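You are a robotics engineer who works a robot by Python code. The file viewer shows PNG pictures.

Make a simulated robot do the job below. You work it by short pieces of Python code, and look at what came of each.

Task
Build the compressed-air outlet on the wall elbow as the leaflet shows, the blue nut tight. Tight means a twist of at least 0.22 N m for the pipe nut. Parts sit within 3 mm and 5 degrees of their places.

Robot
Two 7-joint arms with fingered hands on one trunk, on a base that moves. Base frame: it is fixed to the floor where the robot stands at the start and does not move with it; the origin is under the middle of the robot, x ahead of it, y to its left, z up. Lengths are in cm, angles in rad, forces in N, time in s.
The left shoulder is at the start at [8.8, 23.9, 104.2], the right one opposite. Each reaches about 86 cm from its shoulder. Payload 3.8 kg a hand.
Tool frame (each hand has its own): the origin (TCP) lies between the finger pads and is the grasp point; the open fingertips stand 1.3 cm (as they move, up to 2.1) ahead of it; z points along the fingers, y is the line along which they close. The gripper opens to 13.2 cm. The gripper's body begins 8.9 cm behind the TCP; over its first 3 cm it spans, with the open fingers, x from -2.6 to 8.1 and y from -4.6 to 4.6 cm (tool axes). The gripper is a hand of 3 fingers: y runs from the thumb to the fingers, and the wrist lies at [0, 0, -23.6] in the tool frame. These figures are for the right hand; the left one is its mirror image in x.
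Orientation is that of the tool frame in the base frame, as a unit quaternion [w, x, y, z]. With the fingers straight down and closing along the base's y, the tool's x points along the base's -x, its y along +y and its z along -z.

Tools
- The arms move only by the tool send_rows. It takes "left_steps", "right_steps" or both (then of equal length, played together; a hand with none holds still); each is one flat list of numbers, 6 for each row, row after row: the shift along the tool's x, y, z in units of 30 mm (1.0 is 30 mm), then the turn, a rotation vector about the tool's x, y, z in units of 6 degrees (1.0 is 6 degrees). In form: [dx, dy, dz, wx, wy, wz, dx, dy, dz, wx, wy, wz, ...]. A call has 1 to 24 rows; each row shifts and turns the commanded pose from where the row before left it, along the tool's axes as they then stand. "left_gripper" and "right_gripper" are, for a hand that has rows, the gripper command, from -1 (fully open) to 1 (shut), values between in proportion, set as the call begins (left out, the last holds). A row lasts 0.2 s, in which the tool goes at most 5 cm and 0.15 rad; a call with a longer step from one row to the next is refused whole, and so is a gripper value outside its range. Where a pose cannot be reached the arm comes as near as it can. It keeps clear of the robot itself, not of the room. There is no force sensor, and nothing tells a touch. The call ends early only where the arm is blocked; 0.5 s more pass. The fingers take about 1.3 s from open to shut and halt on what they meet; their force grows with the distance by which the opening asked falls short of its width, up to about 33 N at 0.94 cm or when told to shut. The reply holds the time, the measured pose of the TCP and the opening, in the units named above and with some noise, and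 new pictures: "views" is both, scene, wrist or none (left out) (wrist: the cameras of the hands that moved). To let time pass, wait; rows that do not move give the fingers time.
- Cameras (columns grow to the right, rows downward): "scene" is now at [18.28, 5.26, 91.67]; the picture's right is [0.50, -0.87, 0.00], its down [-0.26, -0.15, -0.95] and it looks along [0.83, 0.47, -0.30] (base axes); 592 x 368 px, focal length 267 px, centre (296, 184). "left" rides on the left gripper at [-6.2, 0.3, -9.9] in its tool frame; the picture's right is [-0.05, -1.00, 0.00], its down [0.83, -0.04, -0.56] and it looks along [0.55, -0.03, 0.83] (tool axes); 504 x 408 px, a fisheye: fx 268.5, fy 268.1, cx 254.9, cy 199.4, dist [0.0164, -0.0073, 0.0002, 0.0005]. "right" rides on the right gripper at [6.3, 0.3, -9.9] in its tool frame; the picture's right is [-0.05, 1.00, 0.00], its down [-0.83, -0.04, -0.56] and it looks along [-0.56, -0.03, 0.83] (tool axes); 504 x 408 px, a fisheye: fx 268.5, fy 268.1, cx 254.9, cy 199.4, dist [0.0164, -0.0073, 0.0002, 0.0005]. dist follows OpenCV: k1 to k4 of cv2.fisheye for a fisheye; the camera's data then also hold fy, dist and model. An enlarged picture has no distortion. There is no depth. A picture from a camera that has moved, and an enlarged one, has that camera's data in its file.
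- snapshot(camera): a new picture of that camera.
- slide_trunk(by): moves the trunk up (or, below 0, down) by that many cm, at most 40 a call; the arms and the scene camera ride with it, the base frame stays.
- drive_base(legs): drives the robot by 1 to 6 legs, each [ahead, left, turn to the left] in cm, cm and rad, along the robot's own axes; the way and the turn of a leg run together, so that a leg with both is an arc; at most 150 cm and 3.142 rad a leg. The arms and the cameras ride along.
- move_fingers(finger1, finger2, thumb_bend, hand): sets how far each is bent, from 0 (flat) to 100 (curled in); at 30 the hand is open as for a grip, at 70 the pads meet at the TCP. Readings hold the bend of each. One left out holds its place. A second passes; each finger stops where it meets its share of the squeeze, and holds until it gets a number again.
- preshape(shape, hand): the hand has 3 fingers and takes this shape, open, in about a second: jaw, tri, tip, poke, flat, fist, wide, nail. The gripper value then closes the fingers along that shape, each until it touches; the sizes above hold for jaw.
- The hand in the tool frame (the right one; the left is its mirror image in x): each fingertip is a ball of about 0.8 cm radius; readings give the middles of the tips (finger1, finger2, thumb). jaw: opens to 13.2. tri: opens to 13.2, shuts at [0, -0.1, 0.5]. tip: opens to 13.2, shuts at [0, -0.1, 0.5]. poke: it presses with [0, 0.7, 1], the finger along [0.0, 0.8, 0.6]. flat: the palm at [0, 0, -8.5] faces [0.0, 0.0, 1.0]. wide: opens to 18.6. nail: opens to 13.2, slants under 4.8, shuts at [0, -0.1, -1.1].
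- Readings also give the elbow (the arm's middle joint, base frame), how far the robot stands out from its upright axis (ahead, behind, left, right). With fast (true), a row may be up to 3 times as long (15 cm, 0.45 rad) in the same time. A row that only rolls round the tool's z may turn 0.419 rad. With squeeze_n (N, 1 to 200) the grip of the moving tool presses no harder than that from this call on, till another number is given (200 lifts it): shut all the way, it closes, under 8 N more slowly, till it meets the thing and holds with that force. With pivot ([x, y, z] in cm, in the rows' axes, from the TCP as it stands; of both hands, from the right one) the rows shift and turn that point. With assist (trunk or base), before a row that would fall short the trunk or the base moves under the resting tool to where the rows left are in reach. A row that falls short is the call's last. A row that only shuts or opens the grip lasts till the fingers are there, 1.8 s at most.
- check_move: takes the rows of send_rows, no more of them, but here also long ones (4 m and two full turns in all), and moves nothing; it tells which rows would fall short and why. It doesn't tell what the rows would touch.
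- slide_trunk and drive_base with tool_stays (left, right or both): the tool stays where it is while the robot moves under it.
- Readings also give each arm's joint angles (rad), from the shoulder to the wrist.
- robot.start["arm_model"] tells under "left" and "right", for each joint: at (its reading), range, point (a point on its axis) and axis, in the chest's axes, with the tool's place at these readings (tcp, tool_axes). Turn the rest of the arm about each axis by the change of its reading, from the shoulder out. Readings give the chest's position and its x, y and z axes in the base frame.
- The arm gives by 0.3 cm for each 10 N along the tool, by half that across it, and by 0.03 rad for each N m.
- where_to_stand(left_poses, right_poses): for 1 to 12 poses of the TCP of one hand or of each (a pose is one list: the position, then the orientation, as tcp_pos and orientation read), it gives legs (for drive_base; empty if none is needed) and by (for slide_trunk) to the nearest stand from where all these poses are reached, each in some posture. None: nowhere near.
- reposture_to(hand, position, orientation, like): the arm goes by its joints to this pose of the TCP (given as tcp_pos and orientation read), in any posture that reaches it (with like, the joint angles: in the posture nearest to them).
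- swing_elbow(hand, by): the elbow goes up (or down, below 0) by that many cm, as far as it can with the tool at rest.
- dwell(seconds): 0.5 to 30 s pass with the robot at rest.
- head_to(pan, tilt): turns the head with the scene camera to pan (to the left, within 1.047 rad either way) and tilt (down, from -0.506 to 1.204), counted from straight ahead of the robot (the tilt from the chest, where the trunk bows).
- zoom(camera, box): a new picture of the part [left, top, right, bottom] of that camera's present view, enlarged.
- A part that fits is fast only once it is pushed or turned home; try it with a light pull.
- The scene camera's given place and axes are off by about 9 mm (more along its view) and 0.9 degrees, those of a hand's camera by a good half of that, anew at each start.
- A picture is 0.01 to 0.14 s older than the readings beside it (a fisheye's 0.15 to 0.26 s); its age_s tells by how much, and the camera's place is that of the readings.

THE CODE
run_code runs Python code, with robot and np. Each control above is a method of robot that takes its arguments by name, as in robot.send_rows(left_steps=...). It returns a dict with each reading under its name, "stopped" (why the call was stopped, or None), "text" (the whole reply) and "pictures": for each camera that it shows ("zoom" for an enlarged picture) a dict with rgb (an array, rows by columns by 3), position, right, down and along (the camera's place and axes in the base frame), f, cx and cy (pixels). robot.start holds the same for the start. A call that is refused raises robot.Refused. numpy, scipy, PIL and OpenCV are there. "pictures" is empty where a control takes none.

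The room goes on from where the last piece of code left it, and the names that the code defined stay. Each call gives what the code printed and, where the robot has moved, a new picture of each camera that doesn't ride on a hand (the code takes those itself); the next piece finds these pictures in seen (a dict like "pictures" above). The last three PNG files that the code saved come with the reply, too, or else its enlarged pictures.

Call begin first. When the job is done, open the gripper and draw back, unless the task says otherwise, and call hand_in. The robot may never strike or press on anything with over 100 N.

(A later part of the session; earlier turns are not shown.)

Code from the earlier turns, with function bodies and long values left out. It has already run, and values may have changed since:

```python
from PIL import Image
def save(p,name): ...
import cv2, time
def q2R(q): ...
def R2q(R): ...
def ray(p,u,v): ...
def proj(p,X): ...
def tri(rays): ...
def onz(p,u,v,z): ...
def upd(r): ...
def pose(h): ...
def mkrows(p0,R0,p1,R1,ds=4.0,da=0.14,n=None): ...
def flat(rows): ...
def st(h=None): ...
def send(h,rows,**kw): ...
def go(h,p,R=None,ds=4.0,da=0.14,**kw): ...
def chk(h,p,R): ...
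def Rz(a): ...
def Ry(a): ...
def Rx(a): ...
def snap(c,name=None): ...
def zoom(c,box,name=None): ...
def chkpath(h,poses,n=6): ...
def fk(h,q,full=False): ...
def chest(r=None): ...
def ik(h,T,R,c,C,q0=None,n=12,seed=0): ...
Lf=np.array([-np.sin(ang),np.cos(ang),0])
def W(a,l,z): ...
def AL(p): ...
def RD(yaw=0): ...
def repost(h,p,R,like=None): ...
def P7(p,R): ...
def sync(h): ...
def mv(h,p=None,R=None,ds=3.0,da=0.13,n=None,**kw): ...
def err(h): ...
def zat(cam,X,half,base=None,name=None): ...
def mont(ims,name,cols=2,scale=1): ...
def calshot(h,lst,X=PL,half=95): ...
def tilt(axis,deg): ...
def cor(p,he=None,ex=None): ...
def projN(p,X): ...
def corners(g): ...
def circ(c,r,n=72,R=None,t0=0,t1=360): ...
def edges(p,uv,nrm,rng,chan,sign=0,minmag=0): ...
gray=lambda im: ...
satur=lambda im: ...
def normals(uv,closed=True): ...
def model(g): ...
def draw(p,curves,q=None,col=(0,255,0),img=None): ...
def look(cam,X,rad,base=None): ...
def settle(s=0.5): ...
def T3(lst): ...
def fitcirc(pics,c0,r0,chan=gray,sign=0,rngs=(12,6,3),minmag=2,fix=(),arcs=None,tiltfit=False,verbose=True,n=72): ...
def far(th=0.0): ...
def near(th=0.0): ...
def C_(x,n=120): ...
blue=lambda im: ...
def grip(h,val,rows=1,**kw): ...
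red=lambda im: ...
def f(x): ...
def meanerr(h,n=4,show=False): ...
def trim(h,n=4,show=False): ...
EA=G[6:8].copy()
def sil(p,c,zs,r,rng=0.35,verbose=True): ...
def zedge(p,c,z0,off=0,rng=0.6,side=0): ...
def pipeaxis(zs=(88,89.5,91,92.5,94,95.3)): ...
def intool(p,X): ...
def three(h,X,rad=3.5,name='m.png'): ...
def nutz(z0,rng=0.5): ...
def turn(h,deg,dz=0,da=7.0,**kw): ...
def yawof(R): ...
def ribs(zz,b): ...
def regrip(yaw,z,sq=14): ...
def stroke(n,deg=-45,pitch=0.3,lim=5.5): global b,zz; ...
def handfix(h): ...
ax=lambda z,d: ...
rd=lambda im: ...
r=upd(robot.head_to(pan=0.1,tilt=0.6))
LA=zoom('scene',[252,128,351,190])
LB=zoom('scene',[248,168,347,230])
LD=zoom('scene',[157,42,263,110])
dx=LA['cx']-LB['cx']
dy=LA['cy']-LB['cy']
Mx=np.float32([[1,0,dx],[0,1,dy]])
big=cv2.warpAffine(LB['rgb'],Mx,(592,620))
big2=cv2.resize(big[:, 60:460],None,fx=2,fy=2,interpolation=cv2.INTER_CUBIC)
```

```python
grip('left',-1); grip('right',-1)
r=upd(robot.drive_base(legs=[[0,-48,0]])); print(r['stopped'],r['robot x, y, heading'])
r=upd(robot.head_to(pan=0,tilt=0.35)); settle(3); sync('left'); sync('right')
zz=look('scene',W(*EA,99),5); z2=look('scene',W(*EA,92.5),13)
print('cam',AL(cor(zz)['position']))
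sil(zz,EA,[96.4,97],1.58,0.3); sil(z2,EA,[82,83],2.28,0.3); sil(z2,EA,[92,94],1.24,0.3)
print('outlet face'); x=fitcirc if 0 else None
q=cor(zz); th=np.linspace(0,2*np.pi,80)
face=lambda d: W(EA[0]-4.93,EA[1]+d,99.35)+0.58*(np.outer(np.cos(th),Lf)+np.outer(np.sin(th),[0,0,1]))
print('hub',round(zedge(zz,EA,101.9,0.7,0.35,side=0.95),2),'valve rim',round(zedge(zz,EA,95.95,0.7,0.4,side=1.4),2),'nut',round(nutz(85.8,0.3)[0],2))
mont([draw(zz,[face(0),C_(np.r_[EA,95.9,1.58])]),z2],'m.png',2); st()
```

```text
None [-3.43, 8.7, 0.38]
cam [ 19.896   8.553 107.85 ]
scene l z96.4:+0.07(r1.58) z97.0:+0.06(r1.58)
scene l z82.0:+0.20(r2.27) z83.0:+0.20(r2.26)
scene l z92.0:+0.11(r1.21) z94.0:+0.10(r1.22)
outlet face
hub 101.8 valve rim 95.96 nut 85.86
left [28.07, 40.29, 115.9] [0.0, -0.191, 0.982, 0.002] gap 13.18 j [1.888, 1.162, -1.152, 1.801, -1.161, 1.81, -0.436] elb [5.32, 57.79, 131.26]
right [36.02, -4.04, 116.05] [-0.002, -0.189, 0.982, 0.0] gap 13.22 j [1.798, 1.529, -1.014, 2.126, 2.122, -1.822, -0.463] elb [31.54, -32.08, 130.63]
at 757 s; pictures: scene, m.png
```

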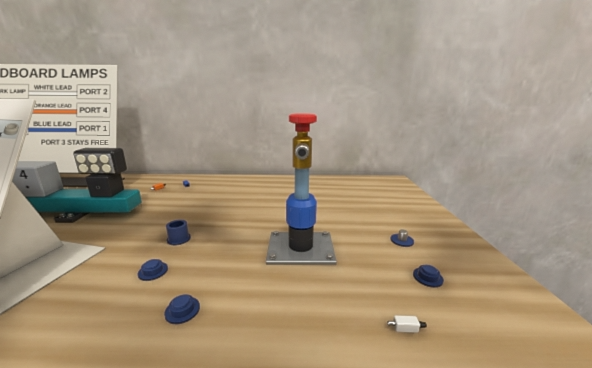

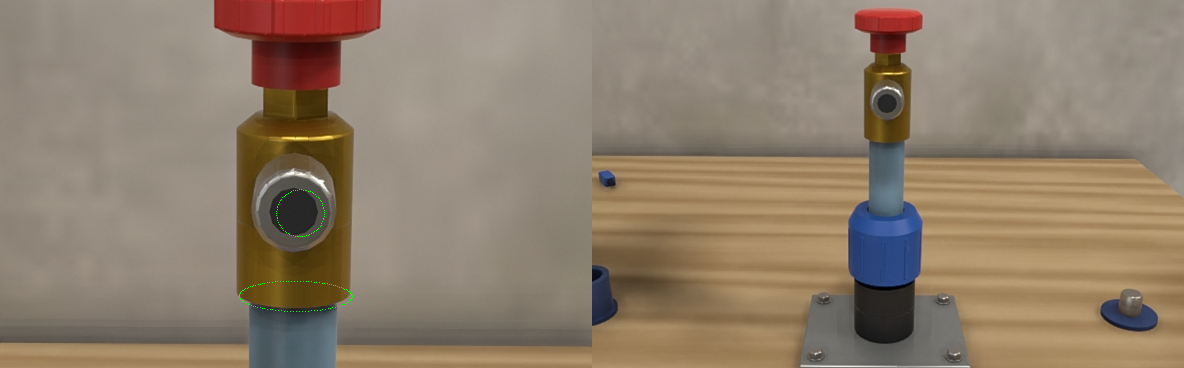

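Request:
hand_in()

```text
Handed in.
```

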